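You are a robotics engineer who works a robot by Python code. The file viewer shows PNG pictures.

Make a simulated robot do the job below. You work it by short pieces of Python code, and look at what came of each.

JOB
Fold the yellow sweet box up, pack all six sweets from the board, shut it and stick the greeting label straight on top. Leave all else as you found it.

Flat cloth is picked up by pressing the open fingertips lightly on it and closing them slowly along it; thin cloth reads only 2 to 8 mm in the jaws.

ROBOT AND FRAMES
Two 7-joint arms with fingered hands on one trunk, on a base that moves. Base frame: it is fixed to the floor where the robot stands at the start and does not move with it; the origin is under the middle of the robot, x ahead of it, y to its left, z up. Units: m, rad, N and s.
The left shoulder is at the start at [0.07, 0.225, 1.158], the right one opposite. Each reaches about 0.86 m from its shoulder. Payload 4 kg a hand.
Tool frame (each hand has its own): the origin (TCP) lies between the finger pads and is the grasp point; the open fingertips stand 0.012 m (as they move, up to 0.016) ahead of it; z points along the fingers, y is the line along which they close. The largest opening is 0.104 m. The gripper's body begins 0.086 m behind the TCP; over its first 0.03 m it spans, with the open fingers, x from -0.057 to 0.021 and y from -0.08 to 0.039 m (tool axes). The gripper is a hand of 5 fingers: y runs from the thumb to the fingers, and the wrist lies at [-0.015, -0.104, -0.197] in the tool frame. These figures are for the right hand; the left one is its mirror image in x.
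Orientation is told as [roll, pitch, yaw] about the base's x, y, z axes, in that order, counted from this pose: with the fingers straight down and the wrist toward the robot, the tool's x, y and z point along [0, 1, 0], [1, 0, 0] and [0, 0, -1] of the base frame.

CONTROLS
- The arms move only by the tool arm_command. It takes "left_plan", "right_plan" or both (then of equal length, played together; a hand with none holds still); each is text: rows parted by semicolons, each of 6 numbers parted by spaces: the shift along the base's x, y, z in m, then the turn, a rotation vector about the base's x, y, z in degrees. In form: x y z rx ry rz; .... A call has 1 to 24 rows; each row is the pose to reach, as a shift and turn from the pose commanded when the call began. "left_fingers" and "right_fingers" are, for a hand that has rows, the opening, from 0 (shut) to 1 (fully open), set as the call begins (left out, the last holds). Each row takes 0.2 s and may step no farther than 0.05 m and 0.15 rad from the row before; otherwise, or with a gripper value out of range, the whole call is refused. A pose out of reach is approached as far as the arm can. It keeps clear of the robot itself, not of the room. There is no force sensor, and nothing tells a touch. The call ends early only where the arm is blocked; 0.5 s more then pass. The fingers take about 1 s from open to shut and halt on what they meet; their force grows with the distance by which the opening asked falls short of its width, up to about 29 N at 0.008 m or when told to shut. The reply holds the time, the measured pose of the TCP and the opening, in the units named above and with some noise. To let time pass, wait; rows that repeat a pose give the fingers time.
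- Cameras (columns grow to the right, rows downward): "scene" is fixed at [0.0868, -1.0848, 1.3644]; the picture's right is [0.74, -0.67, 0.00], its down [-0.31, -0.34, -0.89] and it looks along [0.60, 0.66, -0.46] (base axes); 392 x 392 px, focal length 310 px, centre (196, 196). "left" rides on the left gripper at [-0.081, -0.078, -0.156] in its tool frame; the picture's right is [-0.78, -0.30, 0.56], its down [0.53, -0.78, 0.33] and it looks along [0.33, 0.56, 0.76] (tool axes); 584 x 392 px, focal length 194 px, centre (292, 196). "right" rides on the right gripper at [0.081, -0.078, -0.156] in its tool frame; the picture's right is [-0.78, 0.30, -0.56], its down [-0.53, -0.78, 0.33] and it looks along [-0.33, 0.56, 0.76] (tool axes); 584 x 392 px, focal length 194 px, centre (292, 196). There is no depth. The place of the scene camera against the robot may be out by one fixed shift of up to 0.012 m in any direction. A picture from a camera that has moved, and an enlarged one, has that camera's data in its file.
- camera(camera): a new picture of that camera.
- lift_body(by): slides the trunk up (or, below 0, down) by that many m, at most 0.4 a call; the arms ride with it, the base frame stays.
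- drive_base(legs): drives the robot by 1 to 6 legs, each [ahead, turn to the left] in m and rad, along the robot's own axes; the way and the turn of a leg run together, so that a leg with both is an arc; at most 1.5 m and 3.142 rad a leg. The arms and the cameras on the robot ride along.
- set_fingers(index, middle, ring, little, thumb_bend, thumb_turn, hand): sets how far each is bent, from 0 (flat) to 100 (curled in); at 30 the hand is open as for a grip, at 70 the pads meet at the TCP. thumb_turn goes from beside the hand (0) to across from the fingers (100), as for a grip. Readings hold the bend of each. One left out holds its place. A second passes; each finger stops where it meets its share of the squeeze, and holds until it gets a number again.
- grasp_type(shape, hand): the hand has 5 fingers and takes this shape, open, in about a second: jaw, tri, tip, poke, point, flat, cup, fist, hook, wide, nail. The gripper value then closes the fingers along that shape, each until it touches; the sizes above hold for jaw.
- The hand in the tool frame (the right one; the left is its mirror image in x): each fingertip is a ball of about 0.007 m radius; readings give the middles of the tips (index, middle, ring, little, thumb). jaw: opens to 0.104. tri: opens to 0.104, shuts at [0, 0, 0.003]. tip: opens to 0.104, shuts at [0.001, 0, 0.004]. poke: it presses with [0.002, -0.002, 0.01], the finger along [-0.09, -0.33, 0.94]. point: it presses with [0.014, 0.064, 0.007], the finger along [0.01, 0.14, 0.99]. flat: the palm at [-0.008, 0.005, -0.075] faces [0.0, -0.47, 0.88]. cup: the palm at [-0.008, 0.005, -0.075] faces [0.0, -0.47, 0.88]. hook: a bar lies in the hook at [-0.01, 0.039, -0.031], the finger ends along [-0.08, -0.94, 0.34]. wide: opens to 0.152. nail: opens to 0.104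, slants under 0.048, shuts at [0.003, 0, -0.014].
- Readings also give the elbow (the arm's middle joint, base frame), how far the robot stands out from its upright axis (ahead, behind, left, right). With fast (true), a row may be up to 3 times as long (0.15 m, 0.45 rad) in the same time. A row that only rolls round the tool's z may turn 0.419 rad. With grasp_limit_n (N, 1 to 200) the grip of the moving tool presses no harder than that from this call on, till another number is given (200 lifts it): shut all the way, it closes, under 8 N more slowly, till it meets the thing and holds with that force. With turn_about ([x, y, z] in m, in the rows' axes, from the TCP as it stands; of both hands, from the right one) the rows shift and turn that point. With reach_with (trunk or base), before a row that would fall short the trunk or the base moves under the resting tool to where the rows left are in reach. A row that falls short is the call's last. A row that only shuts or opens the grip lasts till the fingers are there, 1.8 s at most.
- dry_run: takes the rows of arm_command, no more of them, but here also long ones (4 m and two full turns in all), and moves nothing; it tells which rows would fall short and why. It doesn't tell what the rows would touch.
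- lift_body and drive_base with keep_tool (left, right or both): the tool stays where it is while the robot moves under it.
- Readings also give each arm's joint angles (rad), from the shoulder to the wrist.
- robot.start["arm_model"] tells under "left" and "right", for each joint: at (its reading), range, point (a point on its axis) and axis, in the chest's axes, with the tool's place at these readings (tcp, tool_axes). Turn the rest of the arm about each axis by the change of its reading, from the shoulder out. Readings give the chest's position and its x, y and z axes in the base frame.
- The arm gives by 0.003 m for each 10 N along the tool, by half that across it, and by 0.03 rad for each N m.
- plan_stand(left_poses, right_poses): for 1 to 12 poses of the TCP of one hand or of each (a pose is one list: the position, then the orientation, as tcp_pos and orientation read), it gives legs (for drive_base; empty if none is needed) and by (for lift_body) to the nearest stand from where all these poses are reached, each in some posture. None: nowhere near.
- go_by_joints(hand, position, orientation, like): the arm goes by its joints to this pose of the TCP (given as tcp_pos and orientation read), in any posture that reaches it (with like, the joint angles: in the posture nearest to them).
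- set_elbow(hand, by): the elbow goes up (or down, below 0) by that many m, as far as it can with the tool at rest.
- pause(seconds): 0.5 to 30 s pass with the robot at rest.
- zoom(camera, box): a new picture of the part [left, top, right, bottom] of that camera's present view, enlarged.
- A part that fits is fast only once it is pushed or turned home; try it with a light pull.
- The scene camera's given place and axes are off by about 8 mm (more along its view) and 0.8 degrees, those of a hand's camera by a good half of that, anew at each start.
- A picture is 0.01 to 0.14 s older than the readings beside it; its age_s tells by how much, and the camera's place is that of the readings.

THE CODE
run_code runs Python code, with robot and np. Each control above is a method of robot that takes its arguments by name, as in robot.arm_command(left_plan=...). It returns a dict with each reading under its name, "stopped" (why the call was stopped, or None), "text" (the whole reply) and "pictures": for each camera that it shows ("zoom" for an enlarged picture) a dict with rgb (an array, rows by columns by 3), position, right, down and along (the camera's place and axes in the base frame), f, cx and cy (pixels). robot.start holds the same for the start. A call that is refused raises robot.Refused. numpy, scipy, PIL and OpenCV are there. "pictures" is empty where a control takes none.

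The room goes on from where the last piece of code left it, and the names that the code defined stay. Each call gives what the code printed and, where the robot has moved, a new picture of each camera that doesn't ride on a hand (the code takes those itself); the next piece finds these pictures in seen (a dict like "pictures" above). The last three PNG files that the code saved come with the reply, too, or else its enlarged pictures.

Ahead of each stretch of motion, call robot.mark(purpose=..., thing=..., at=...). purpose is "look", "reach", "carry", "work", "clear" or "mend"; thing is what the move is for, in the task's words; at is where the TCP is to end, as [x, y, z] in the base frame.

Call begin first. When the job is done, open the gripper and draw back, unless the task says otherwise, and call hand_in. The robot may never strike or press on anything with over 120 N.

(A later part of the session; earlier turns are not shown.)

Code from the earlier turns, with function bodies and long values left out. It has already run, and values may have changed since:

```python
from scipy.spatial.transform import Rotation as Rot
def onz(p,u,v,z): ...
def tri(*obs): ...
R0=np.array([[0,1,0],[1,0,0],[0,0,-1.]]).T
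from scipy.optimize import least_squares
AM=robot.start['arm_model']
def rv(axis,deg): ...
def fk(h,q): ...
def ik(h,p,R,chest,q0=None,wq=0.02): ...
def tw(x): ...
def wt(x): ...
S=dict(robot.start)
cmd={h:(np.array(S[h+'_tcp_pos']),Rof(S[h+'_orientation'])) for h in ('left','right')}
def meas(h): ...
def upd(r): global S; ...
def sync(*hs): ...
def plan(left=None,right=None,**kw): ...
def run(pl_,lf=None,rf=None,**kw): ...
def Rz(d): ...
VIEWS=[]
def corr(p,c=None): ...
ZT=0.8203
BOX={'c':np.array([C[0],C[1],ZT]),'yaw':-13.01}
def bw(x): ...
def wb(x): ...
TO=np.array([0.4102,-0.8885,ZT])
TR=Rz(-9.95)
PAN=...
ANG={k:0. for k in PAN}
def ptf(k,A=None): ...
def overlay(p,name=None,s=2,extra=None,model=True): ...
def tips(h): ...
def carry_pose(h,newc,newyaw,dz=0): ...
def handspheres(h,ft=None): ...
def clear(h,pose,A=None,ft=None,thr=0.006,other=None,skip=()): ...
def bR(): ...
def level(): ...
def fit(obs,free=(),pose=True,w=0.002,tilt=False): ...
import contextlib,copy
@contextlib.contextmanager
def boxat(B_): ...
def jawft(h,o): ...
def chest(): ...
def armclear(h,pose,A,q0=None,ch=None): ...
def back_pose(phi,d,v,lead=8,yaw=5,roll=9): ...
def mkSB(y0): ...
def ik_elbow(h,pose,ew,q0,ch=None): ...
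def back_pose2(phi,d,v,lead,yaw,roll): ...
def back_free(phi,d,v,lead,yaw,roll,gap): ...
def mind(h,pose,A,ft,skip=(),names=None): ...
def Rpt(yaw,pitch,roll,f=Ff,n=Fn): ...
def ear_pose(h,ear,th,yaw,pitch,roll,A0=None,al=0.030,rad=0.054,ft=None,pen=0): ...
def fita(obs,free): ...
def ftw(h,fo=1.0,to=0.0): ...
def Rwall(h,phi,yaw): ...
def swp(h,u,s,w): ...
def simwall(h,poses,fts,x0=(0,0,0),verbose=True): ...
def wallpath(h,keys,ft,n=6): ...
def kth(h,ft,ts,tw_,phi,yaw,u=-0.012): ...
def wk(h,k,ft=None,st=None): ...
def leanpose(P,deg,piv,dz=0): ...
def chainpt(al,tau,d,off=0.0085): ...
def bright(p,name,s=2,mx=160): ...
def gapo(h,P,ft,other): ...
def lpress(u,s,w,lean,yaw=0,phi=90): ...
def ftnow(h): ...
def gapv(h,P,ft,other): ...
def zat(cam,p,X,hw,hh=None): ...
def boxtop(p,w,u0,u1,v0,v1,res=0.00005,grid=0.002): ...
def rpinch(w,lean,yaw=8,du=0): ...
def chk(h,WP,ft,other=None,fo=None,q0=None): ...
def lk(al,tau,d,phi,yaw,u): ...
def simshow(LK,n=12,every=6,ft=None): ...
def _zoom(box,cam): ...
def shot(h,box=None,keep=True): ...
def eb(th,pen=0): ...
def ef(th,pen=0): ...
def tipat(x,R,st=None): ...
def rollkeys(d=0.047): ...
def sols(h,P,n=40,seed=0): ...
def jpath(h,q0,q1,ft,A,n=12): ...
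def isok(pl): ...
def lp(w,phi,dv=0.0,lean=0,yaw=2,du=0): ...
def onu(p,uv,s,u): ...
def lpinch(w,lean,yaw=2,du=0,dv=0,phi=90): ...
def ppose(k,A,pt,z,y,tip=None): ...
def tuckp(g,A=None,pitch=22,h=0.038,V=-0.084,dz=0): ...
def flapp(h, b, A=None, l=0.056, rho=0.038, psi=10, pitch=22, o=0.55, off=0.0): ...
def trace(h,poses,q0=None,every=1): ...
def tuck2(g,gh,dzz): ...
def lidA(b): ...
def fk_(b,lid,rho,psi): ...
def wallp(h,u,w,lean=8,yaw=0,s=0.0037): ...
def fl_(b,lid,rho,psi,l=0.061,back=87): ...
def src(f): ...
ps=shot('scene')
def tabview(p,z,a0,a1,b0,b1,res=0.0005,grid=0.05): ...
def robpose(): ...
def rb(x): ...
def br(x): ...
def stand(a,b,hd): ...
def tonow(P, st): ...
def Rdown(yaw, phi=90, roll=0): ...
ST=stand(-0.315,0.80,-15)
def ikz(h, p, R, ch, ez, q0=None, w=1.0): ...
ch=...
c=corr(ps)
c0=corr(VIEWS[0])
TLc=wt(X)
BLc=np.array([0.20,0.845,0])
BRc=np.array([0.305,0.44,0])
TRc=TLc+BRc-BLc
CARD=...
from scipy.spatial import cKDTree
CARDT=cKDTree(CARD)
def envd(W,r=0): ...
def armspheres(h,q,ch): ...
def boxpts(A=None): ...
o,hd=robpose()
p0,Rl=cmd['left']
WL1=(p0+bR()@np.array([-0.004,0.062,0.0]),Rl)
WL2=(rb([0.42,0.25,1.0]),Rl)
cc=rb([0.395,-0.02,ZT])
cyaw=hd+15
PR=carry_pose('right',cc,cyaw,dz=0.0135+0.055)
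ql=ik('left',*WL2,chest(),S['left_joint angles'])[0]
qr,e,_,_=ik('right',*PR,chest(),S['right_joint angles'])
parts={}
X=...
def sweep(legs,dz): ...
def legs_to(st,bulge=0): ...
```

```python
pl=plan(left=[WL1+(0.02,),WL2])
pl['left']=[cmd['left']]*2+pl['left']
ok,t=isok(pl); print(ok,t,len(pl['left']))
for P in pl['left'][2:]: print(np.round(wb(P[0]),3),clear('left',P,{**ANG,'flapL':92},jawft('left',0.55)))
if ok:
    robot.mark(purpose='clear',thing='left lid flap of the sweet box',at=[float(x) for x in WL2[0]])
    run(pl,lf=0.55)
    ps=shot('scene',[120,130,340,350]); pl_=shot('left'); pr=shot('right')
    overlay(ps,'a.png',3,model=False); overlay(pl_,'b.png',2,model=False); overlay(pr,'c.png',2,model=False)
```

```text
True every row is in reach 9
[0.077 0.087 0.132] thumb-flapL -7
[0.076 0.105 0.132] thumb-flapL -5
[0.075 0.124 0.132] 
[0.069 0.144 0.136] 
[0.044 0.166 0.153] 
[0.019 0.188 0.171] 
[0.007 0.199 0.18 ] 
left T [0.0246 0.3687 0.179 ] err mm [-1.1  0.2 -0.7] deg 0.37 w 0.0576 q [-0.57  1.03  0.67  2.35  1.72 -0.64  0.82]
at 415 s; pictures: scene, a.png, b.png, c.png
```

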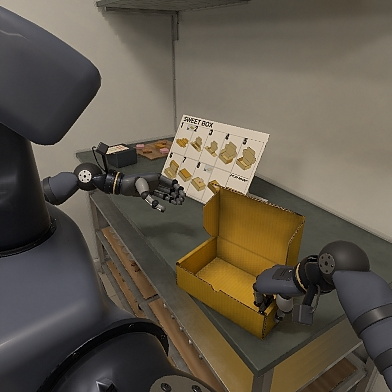

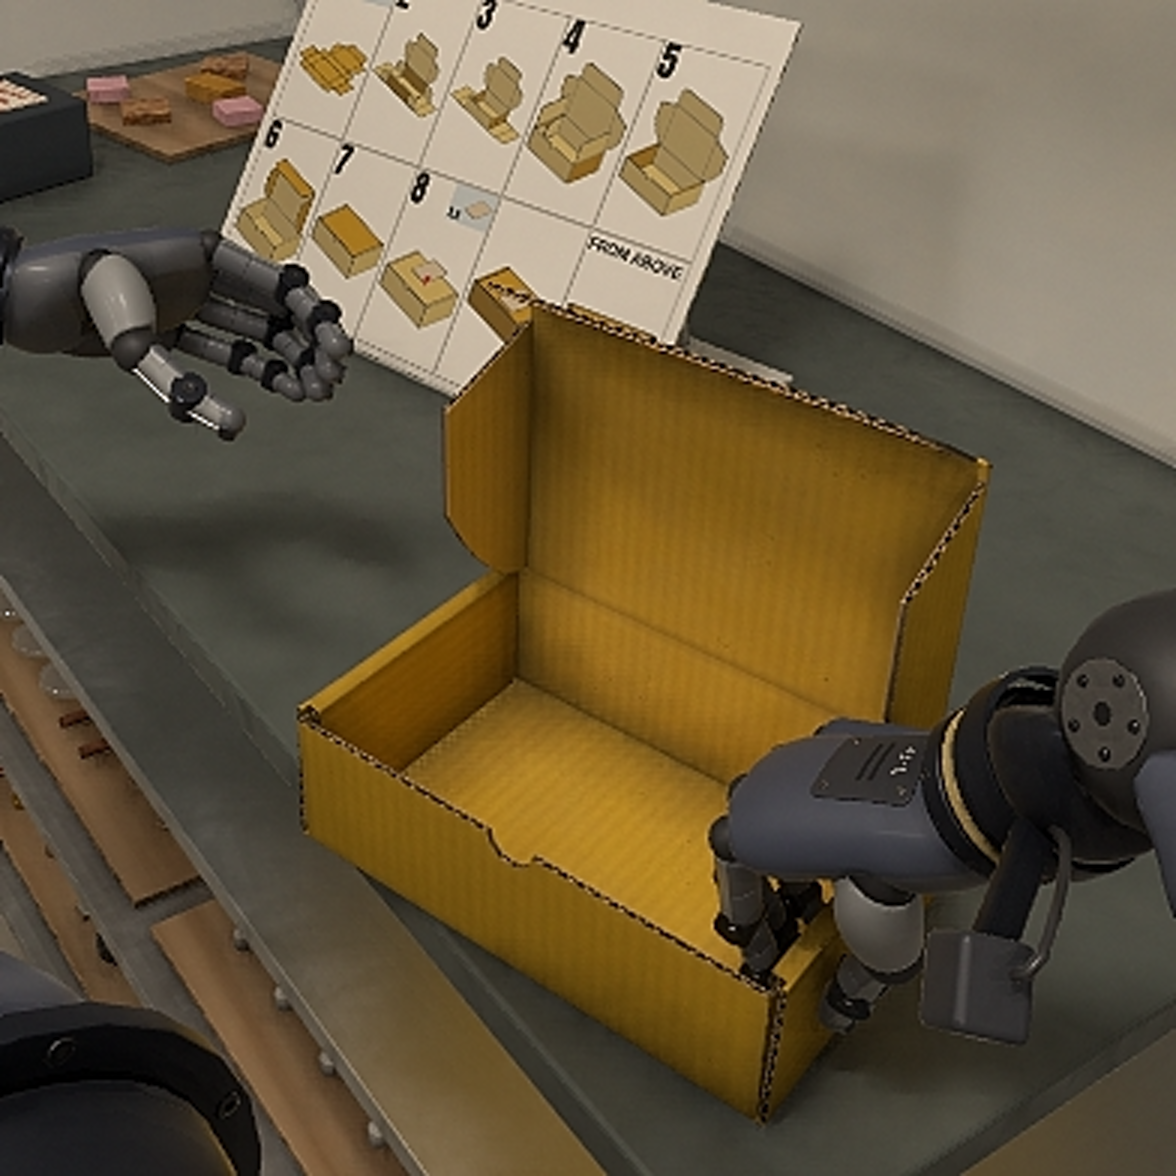

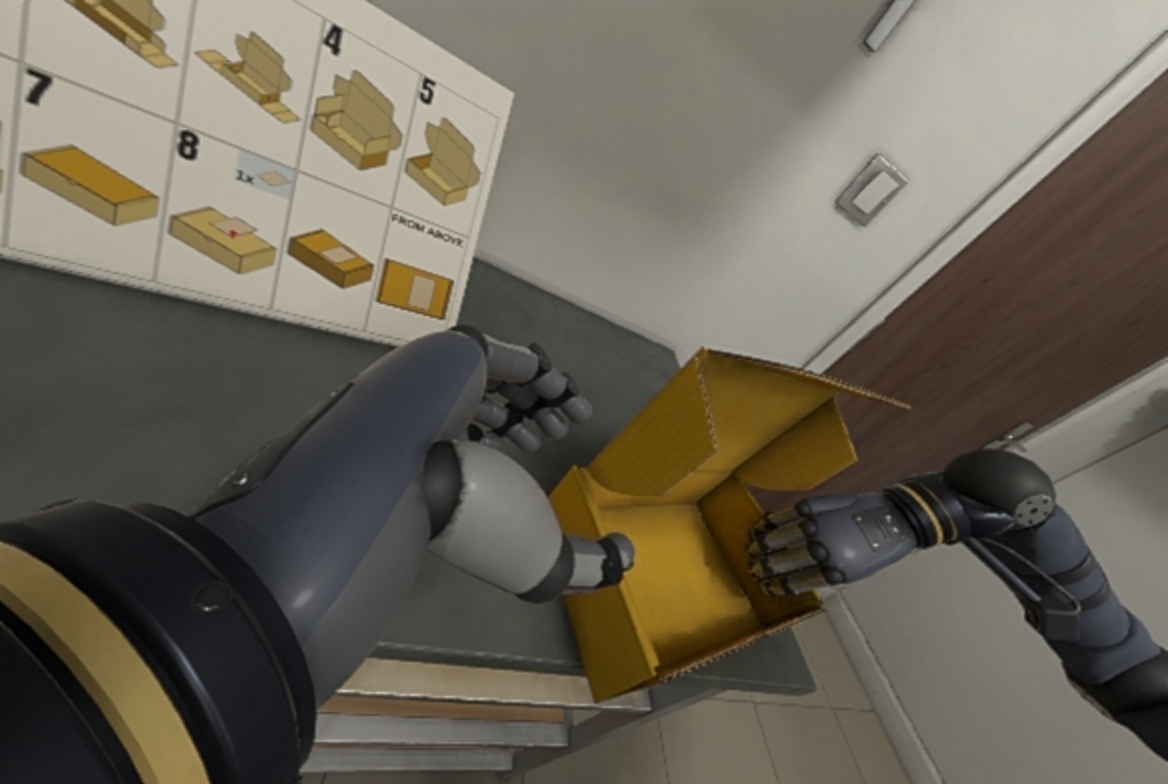

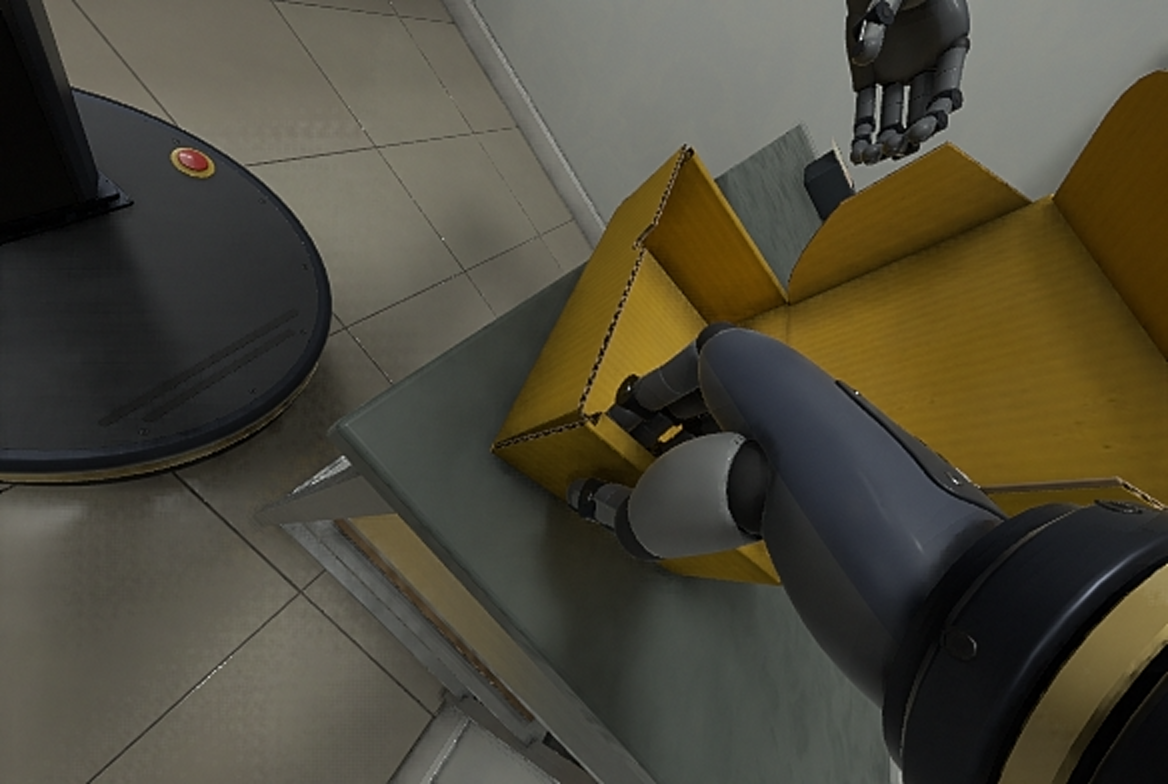

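```python
fit([(ps,3,{'frontL':(302,710),'frontR':(778,992),'cutFL':(303,833),'cutFR':(763,1122),'notch':(520,864),'flapL':(447,410),'flapR':(903,603),'lidLf':(531,307),'lidRf':(988,470),'cutLidL':(522,570)}),
     (pr,2,{'frontL':(686,147),'frontR':(583,417),'cutFR':(494,449),'flapL':(947,143),'lidLf':(1052,197),'cutLidL':(789,302),'tuckL':(1135,82)}),
     (pl_,2,{'flapL':(717,449),'flapR':(856,460),'lidLf':(703,351),'lidRf':(836,397),'cutFL':(597,702),'frontL':(655,683)})],free=['front','back','lid','flapL','flapR','tuck'],tilt=True)
overlay(ps,'a.png',3); overlay(pl_,'b.png',2); overlay(pr,'c.png',2)
print(S['stands out'],br(S['left_elbow']),br(S['right_elbow']))
```

```text
box in table [ 0.0901  0.1818 -0.0018] yaw rel 18.72 tilt [ 1.3 -0.1  0. ] {'front': 85.0, 'back': 92.4, 'lid': 0.0, 'flapL': 86.3, 'flapR': 91.3, 'tuck': 56.7} res mm [('frontL', 3.8), ('frontR', 1.6), ('cutFL', 2.7), ('cutFR', 2.3), ('notch', 1.9), ('flapL', 1.0), ('flapR', 0.6), ('lidLf', 1.4), ('lidRf', 0.6), ('cutLidL', 1.0), ('frontL', 1.4), ('frontR', 0.5), ('cutFR', 1.5), ('flapL', 1.4), ('lidLf', 2.1), ('cutLidL', 1.9), ('tuckL', 0.8), ('flapL', 1.1), ('flapR', 1.3), ('lidLf', 0.8), ('lidRf', 5.5), ('cutFL', 1.0), ('frontL', 3.0)]
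[0.491, 0.27, 0.592, 0.506] [0.0001 0.5146 0.9582] [ 0.2957 -0.4308  0.9668]
at 415 s; pictures: a.png, b.png, c.png
```

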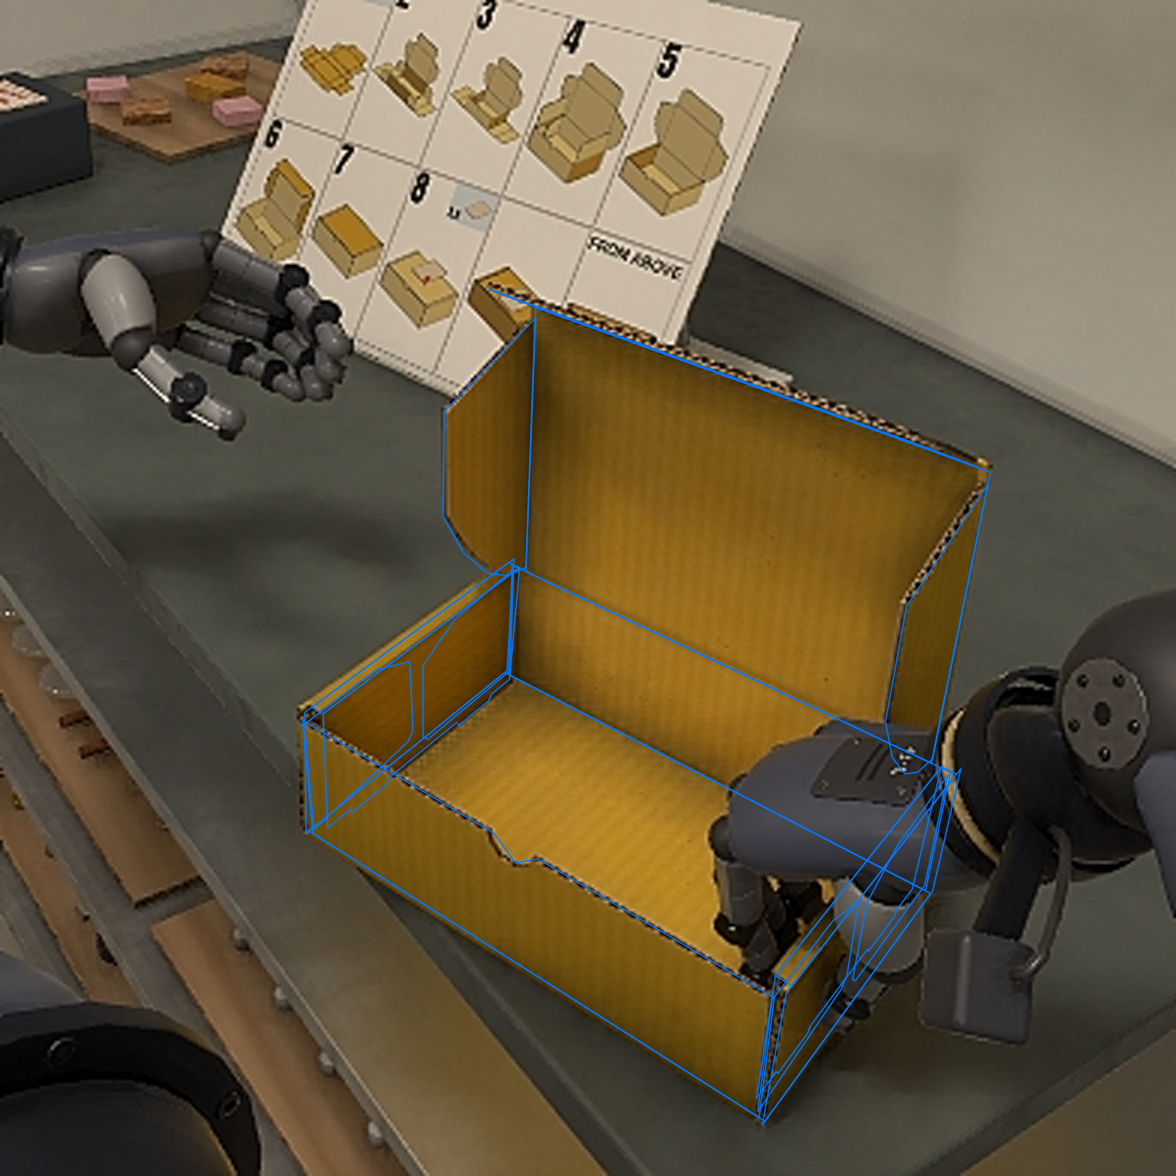

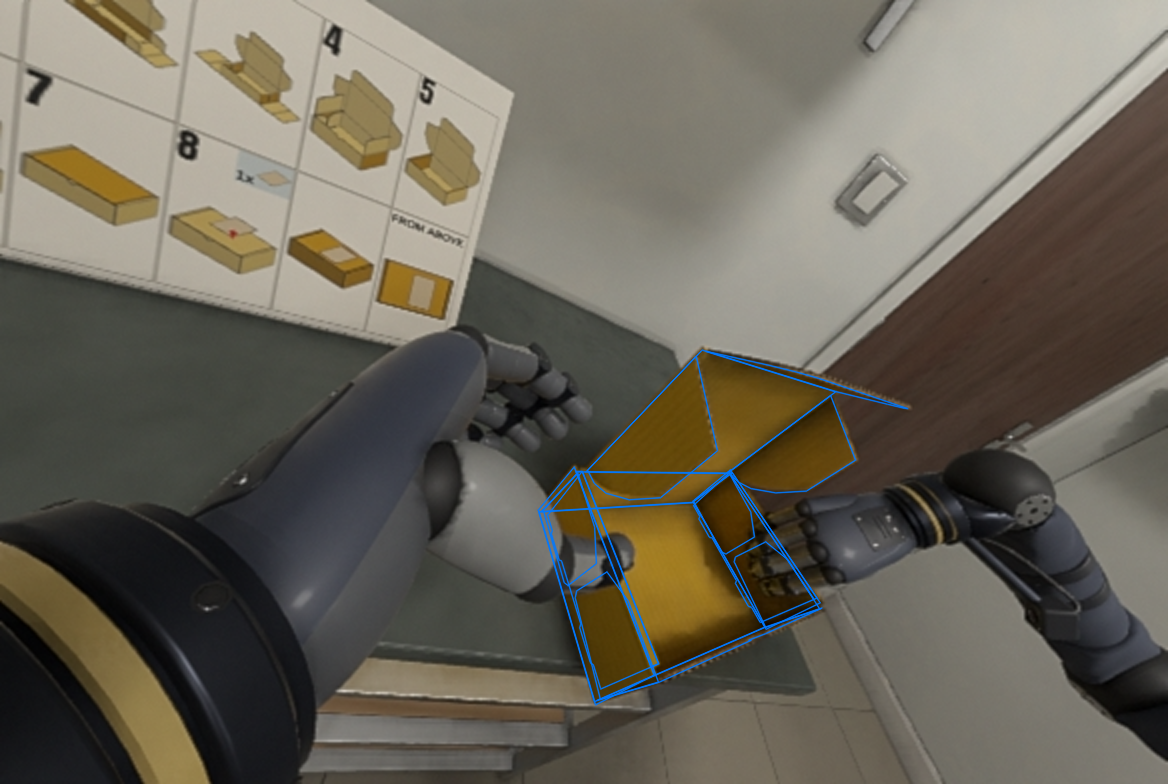

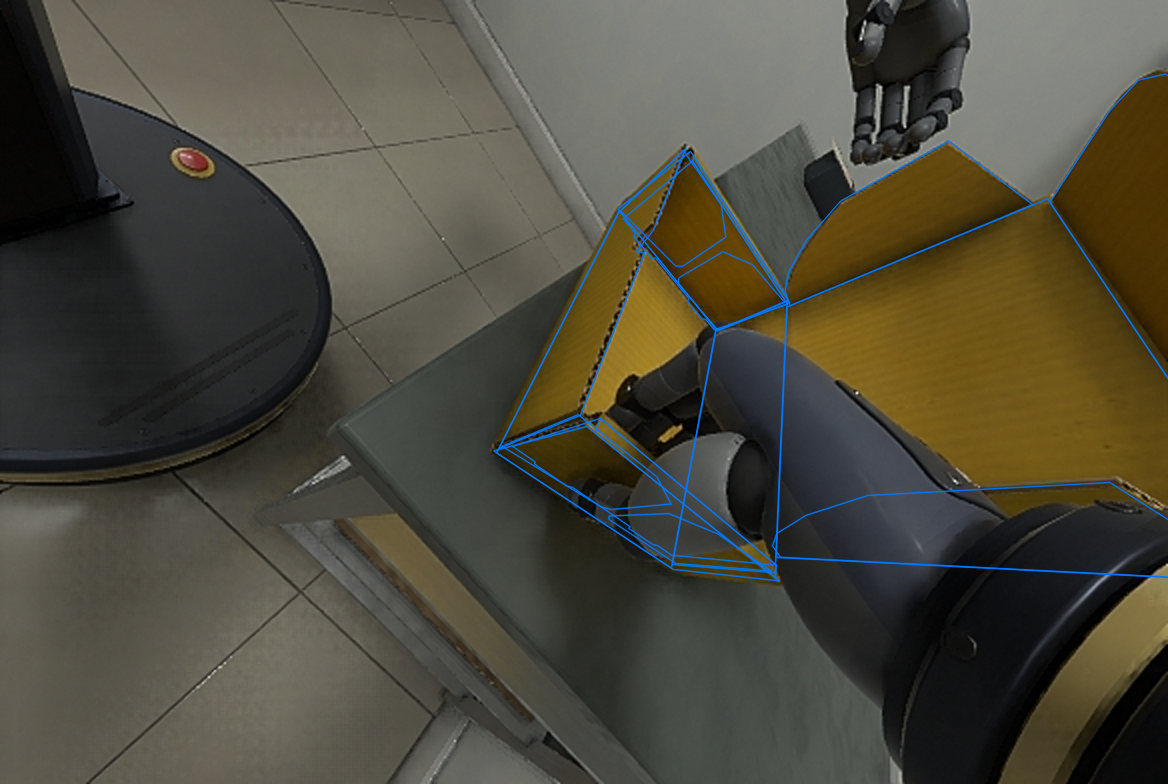

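```python
level(); ANG['back']=90; ANG['lid']=2.5
o,hd=robpose(); cc=rb([0.395,-0.02,ZT]); cyaw=hd+15
PR=carry_pose('right',cc,cyaw,dz=0.0135+0.055)
p0,Rr=cmd['right']
pl=plan(right=[(p0+[0,0,0.035],Rr,0.012),PR+(0.02,)],da=0.05)
ok,t=isok(pl); print(ok,t,len(pl['right']))
GRIP=(meas('right'),copy.deepcopy(BOX))
def box_from_hand():
    (pg,Rg),B=GRIP; p,R=meas('right'); Rd=R@Rg.T
    BOX['c']=p+Rd@(B['c']-pg); M=Rd@Rz(B['yaw']); BOX['yaw']=np.degrees(np.arctan2(M[1,0],M[0,0])); BOX['tilt']=np.degrees(Rot.from_matrix(Rz(-BOX['yaw'])@M).as_rotvec())*[1,1,0]
if ok:
    robot.mark(purpose='carry',thing='yellow sweet box',at=[float(x) for x in PR[0]])
    run(pl,grasp_limit_n=200)
    box_from_hand(); print(BOX)
    ps=shot('scene',[120,130,340,350]); pl_=shot('left'); pr=shot('right')
    overlay(ps,'a.png',3); overlay(pl_,'b.png',2); overlay(pr,'c.png',2)
    print(S['stands out'],br(S['left_elbow']),br(S['right_elbow']))
```

```text
True every row is in reach 9
right T [ 0.0431 -0.0273  0.0924] err mm [ 1.9  0.9 -0.1] deg 0.86 w 0.0008 q [ 1.    0.99 -0.86  2.19  1.81 -1.37 -0.78]
{'c': array([ 0.463 , -0.8003,  0.8742]), 'yaw': np.float64(12.55200465567295), 'tilt': array([-0.1844,  1.5455,  0.    ])}
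[0.48, 0.27, 0.592, 0.57] [-0.0001  0.5155  0.9564] [ 0.2406 -0.4924  1.0076]
at 417 s; pictures: scene, a.png, b.png, c.png
```

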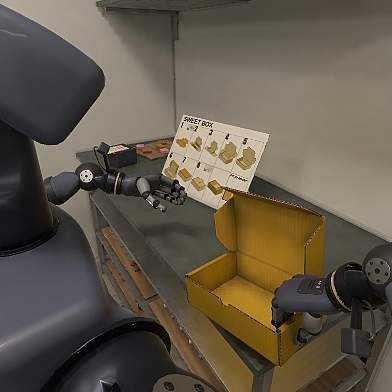

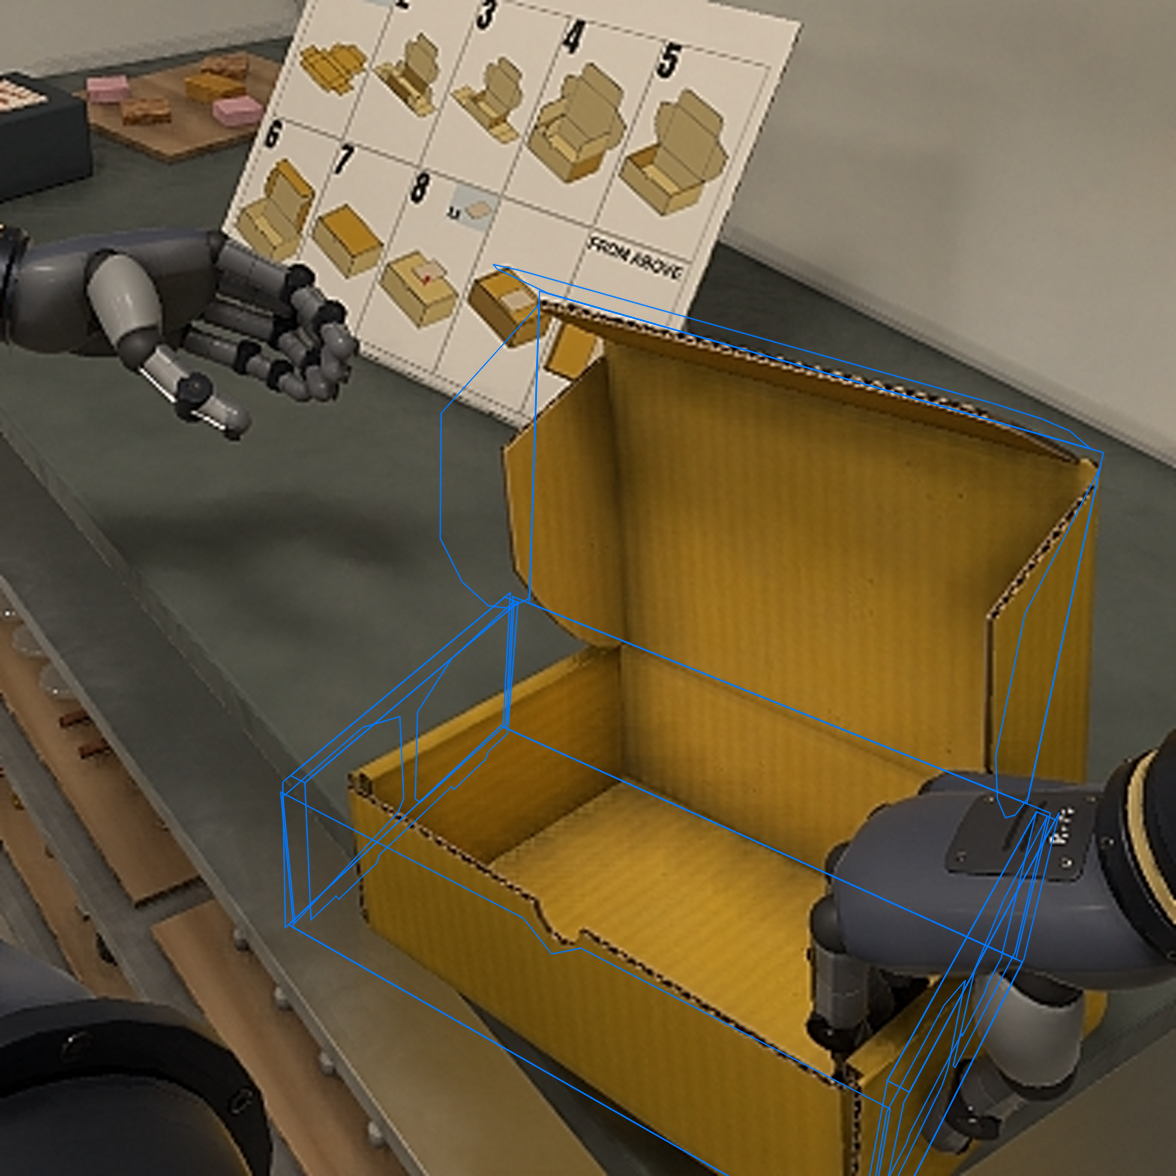

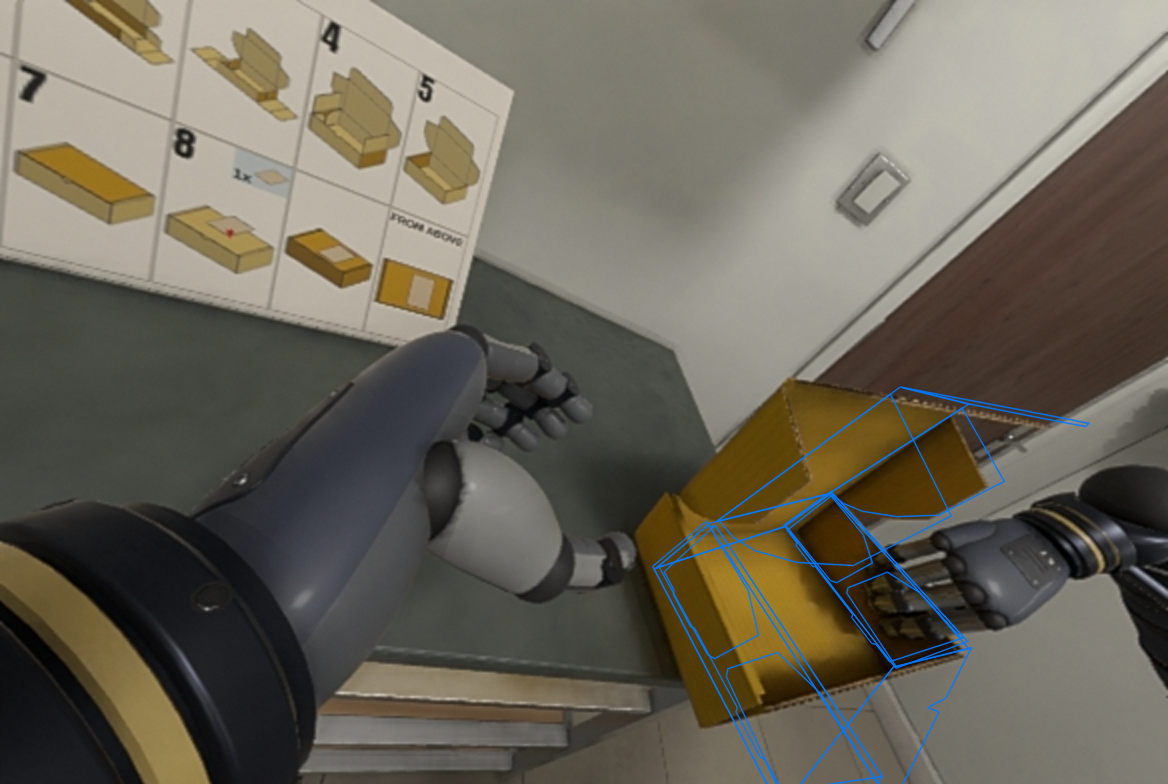

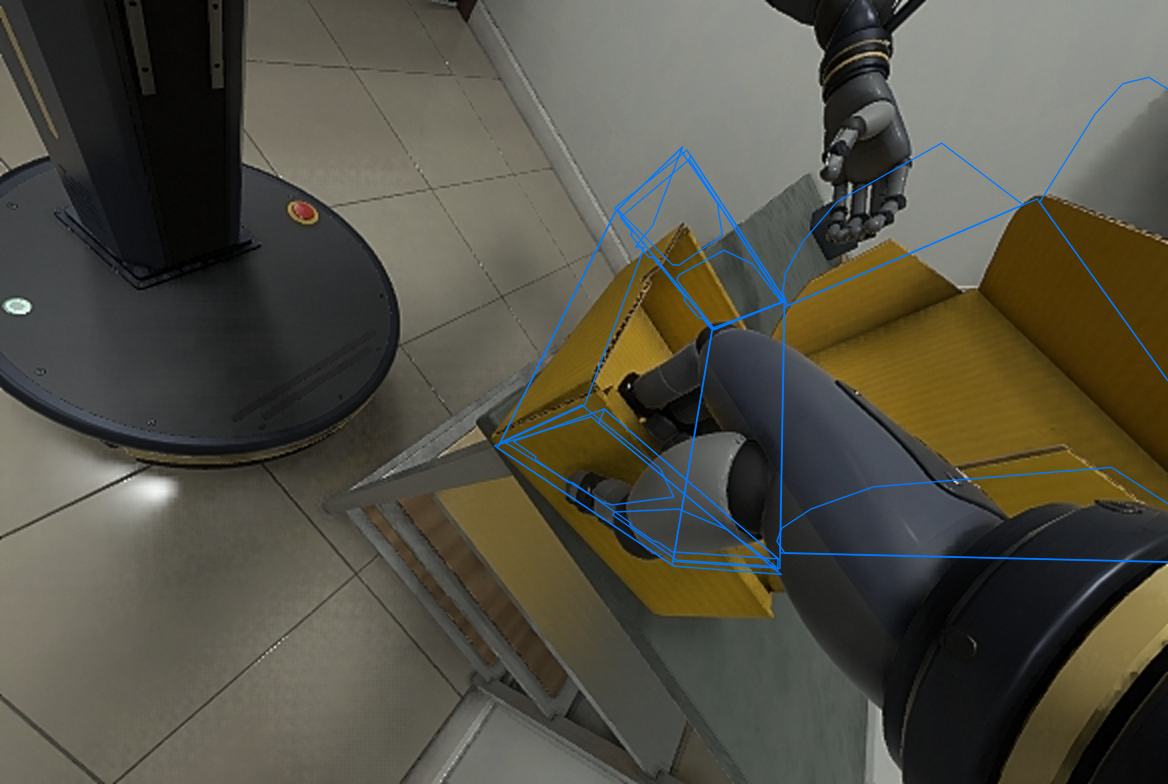

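```python
fit([(ps,3,{'frontL':(351,783),'frontR':(850,1090),'cutFL':(364,920),'notch':(568,944),'flapL':(505,452),'flapR':(990,617),'lidRf':(1098,467),'cutLidL':(618,647)}),
     (pr,2,{'frontL':(682,226),'frontR':(594,387),'cutFR':(497,432),'flapL':(891,240),'flapR':(1065,447),'lidLf':(978,289),'tuckL':(1024,203)}),
     (pl_,2,{'flapL':(808,480),'flapR':(987,486),'lidLf':(790,380),'cutFL':(701,727),'frontL':(762,704)})],free=['front','lid'],tilt=True)
overlay(ps,'a.png',3); overlay(pl_,'b.png',2); overlay(pr,'c.png',2)
for cn in [(-0.076,-0.118),(0.076,-0.118),(0.076,0.118),(-0.076,0.118)]: print(cn,wt(bw([*cn,0])))
print(wb(tips('right')), S['right_bend'])
```

```text
box in table [0.0622 0.0892 0.0327] yaw rel 9.99 tilt [-8.2  1.6  0. ] {'front': 86.8, 'lid': 2.5} res mm [('frontL', 1.4), ('frontR', 1.3), ('cutFL', 3.2), ('notch', 2.4), ('flapL', 2.4), ('flapR', 0.8), ('lidRf', 1.0), ('cutLidL', 3.4), ('frontL', 1.9), ('frontR', 1.1), ('cutFR', 2.0), ('flapL', 0.8), ('flapR', 4.3), ('lidLf', 2.5), ('tuckL', 1.9), ('flapL', 4.1), ('flapR', 2.4), ('lidLf', 3.0), ('cutFL', 2.1), ('frontL', 1.3)]
(-0.076, -0.118) [ 0.0079 -0.0388  0.0516]
(0.076, -0.118) [ 0.1576 -0.0128  0.0474]
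(0.076, 0.118) [0.1166 0.2172 0.0138]
(-0.076, 0.118) [-0.0331  0.1911  0.018 ]
[[-0.0485 -0.1089  0.0389]
 [-0.0275 -0.1094  0.0417]
 [-0.0159 -0.1092  0.0472]
 [-0.0017 -0.1087  0.0628]
 [-0.04   -0.1276  0.0388]] [68.0, 70.0, 71.0, 71.0, 68.0, 100.0]
at 417 s; pictures: a.png, b.png, c.png
```

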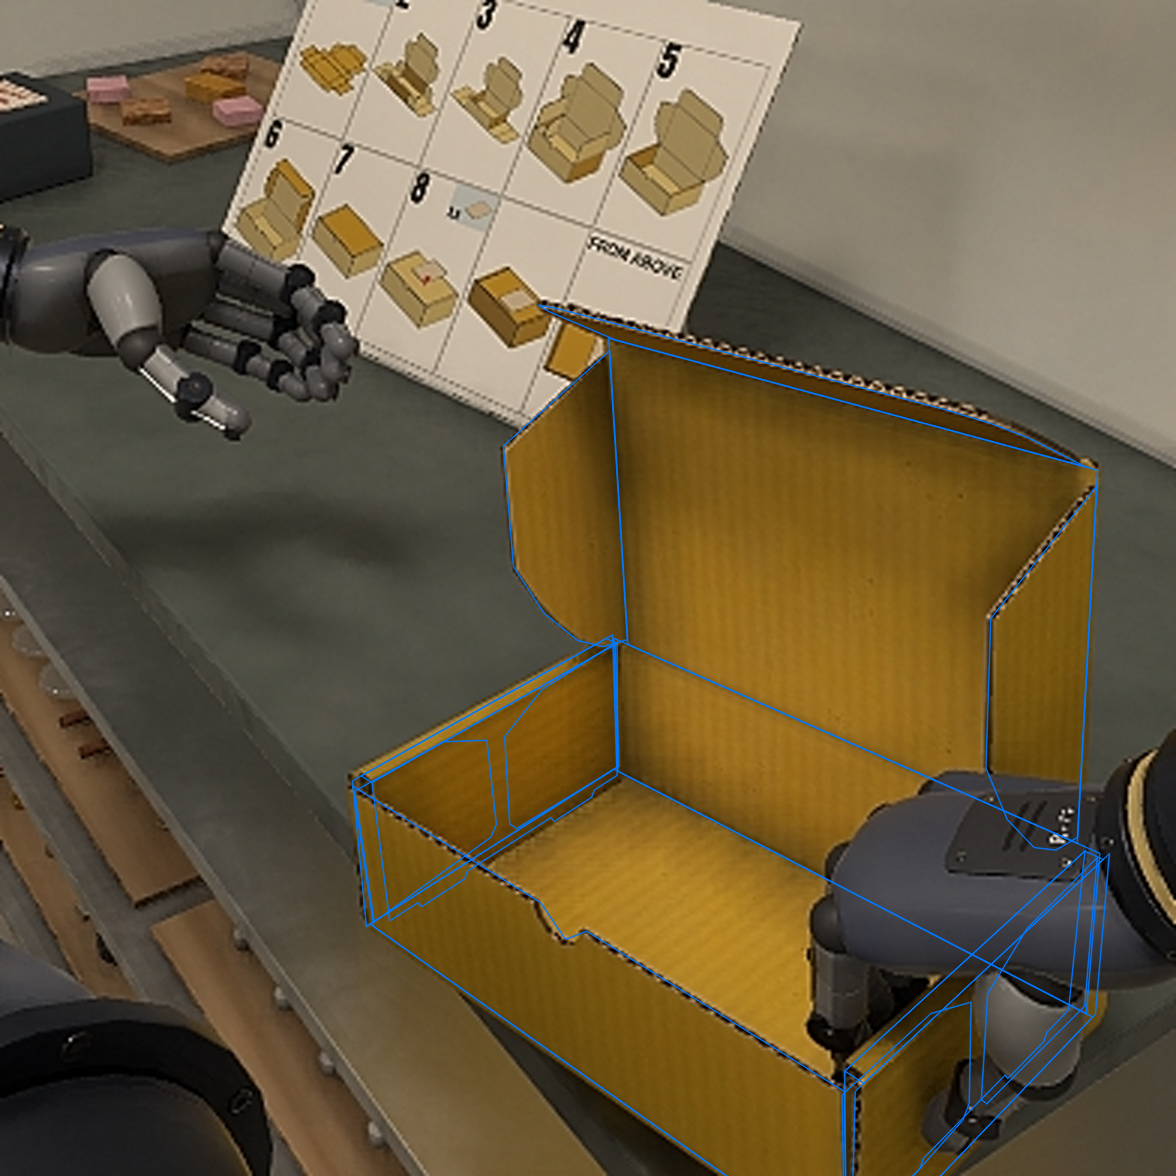

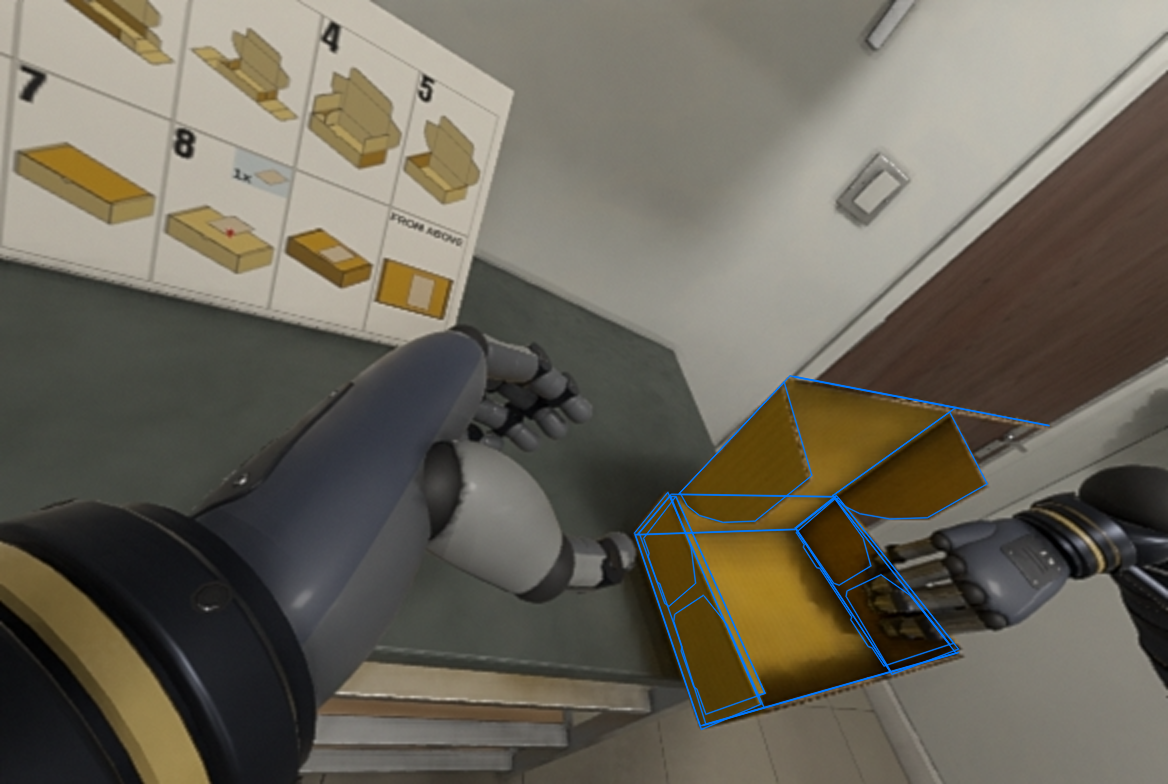

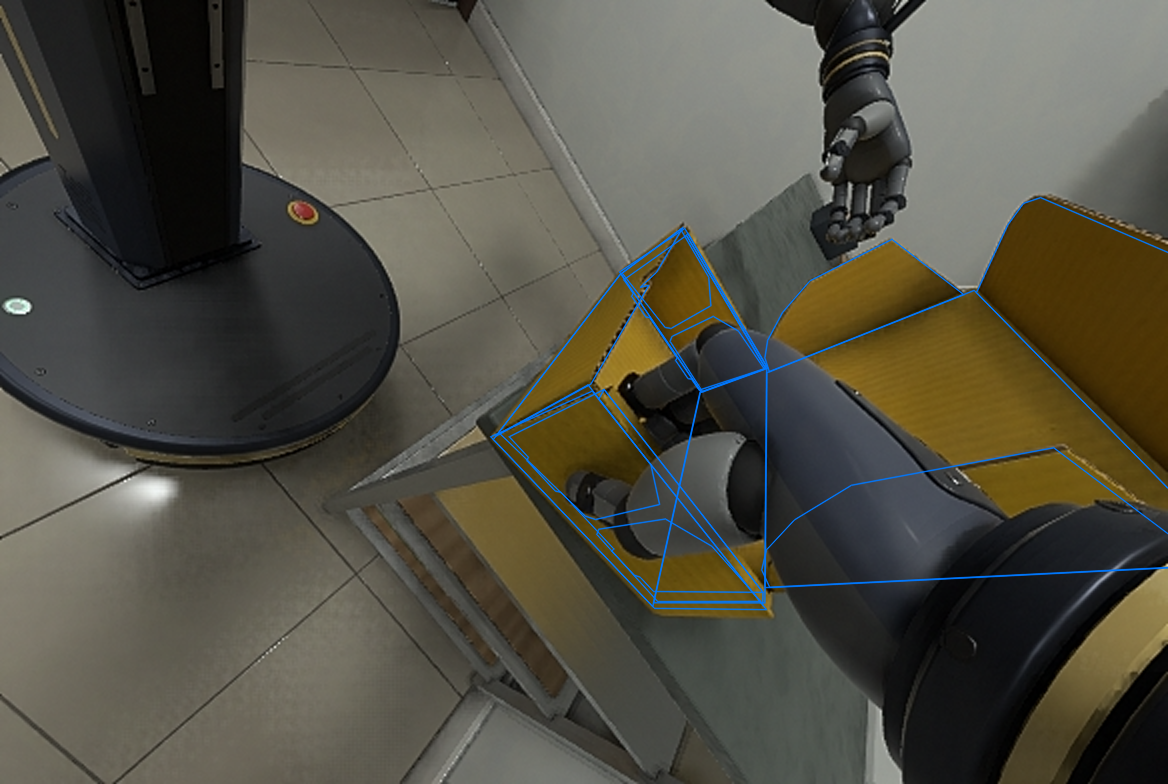

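```python
GRIP=(meas('right'),copy.deepcopy(BOX))
def box_from_hand():
    (pg,Rg),B=GRIP; p,R=meas('right'); Rd=R@Rg.T
    BOX['c']=p+Rd@(B['c']-pg); M=Rd@Rz(B['yaw'])@Rot.from_rotvec(np.radians(B['tilt'])).as_matrix(); BOX['yaw']=np.degrees(np.arctan2(M[1,0],M[0,0])); BOX['tilt']=np.degrees(Rot.from_matrix(Rz(-BOX['yaw'])@M).as_rotvec())*[1,1,0]
p0,Rr=cmd['right']
PR=(p0+[0,0,0.04],rv(Rz(BOX['yaw'])@[1,0,0],7)@Rr)
pl=plan(right=[PR+(0.014,)],da=0.05)
ok,t=isok(pl); print(ok,t,len(pl['right']))
if ok:
    robot.mark(purpose='carry',thing='yellow sweet box',at=[float(x) for x in PR[0]+[0,0,0.08]])
    run(pl)
    upd(robot.lift_body(by=0.08)); sync()
    box_from_hand(); print(BOX)
    ps=shot('scene'); pl_=shot('left'); pr=shot('right')
    overlay(ps,'a.png',3); overlay(pl_,'b.png',2); overlay(pr,'c.png',2)
    print(S['stands out'],br(S['left_elbow']),br(S['right_elbow']),S['chest position'])
    def mkparts():
        for h in ('left','right'):
            P=meas(h); N,X,r=handspheres(h); Xa,ra=armspheres(h,np.array(S[h+'_joint angles']),chest()); parts[h]=(np.array([br(x) for x in np.r_[P[0]+X@P[1].T,Xa]]),np.r_[r,ra+0.01])
        parts['box']=(np.array([br(x) for x in bw(boxpts())]),0)
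    mkparts(); o,hd=robpose(); lg=legs_to(ST); print(lg); sweep(lg,0.0)
```

```text
True every row is in reach 4
right T [ 0.0415 -0.0283  0.1323] err mm [ 0.4 -0.1 -0.2] deg 0.81 w 0.001 q [ 1.    1.04 -0.76  2.18  1.95 -1.33 -0.83]
{'c': array([ 0.485 , -0.8052,  0.9869]), 'yaw': np.float64(-0.06357932136636522), 'tilt': array([-1.2997,  1.2778,  0.    ])}
[0.48, 0.27, 0.592, 0.582] [0.0001 0.5145 1.04  ] [ 0.2309 -0.5052  1.0963] [0.0723, -0.7664, 1.1783]
[[0, np.float64(1.3764)], [np.float64(0.7387), np.float64(-0.0)], [0, np.float64(-1.7778)]]
end [-0.315  0.8  ] -15.0 {('left', 'wall'): 0.038, ('right', 'card'): 0.037, ('box', 'card'): 0.085, ('box', 'disp'): 0.087, ('base', 'table'): 0.035}
at 421 s; pictures: scene, a.png, b.png, c.png
```

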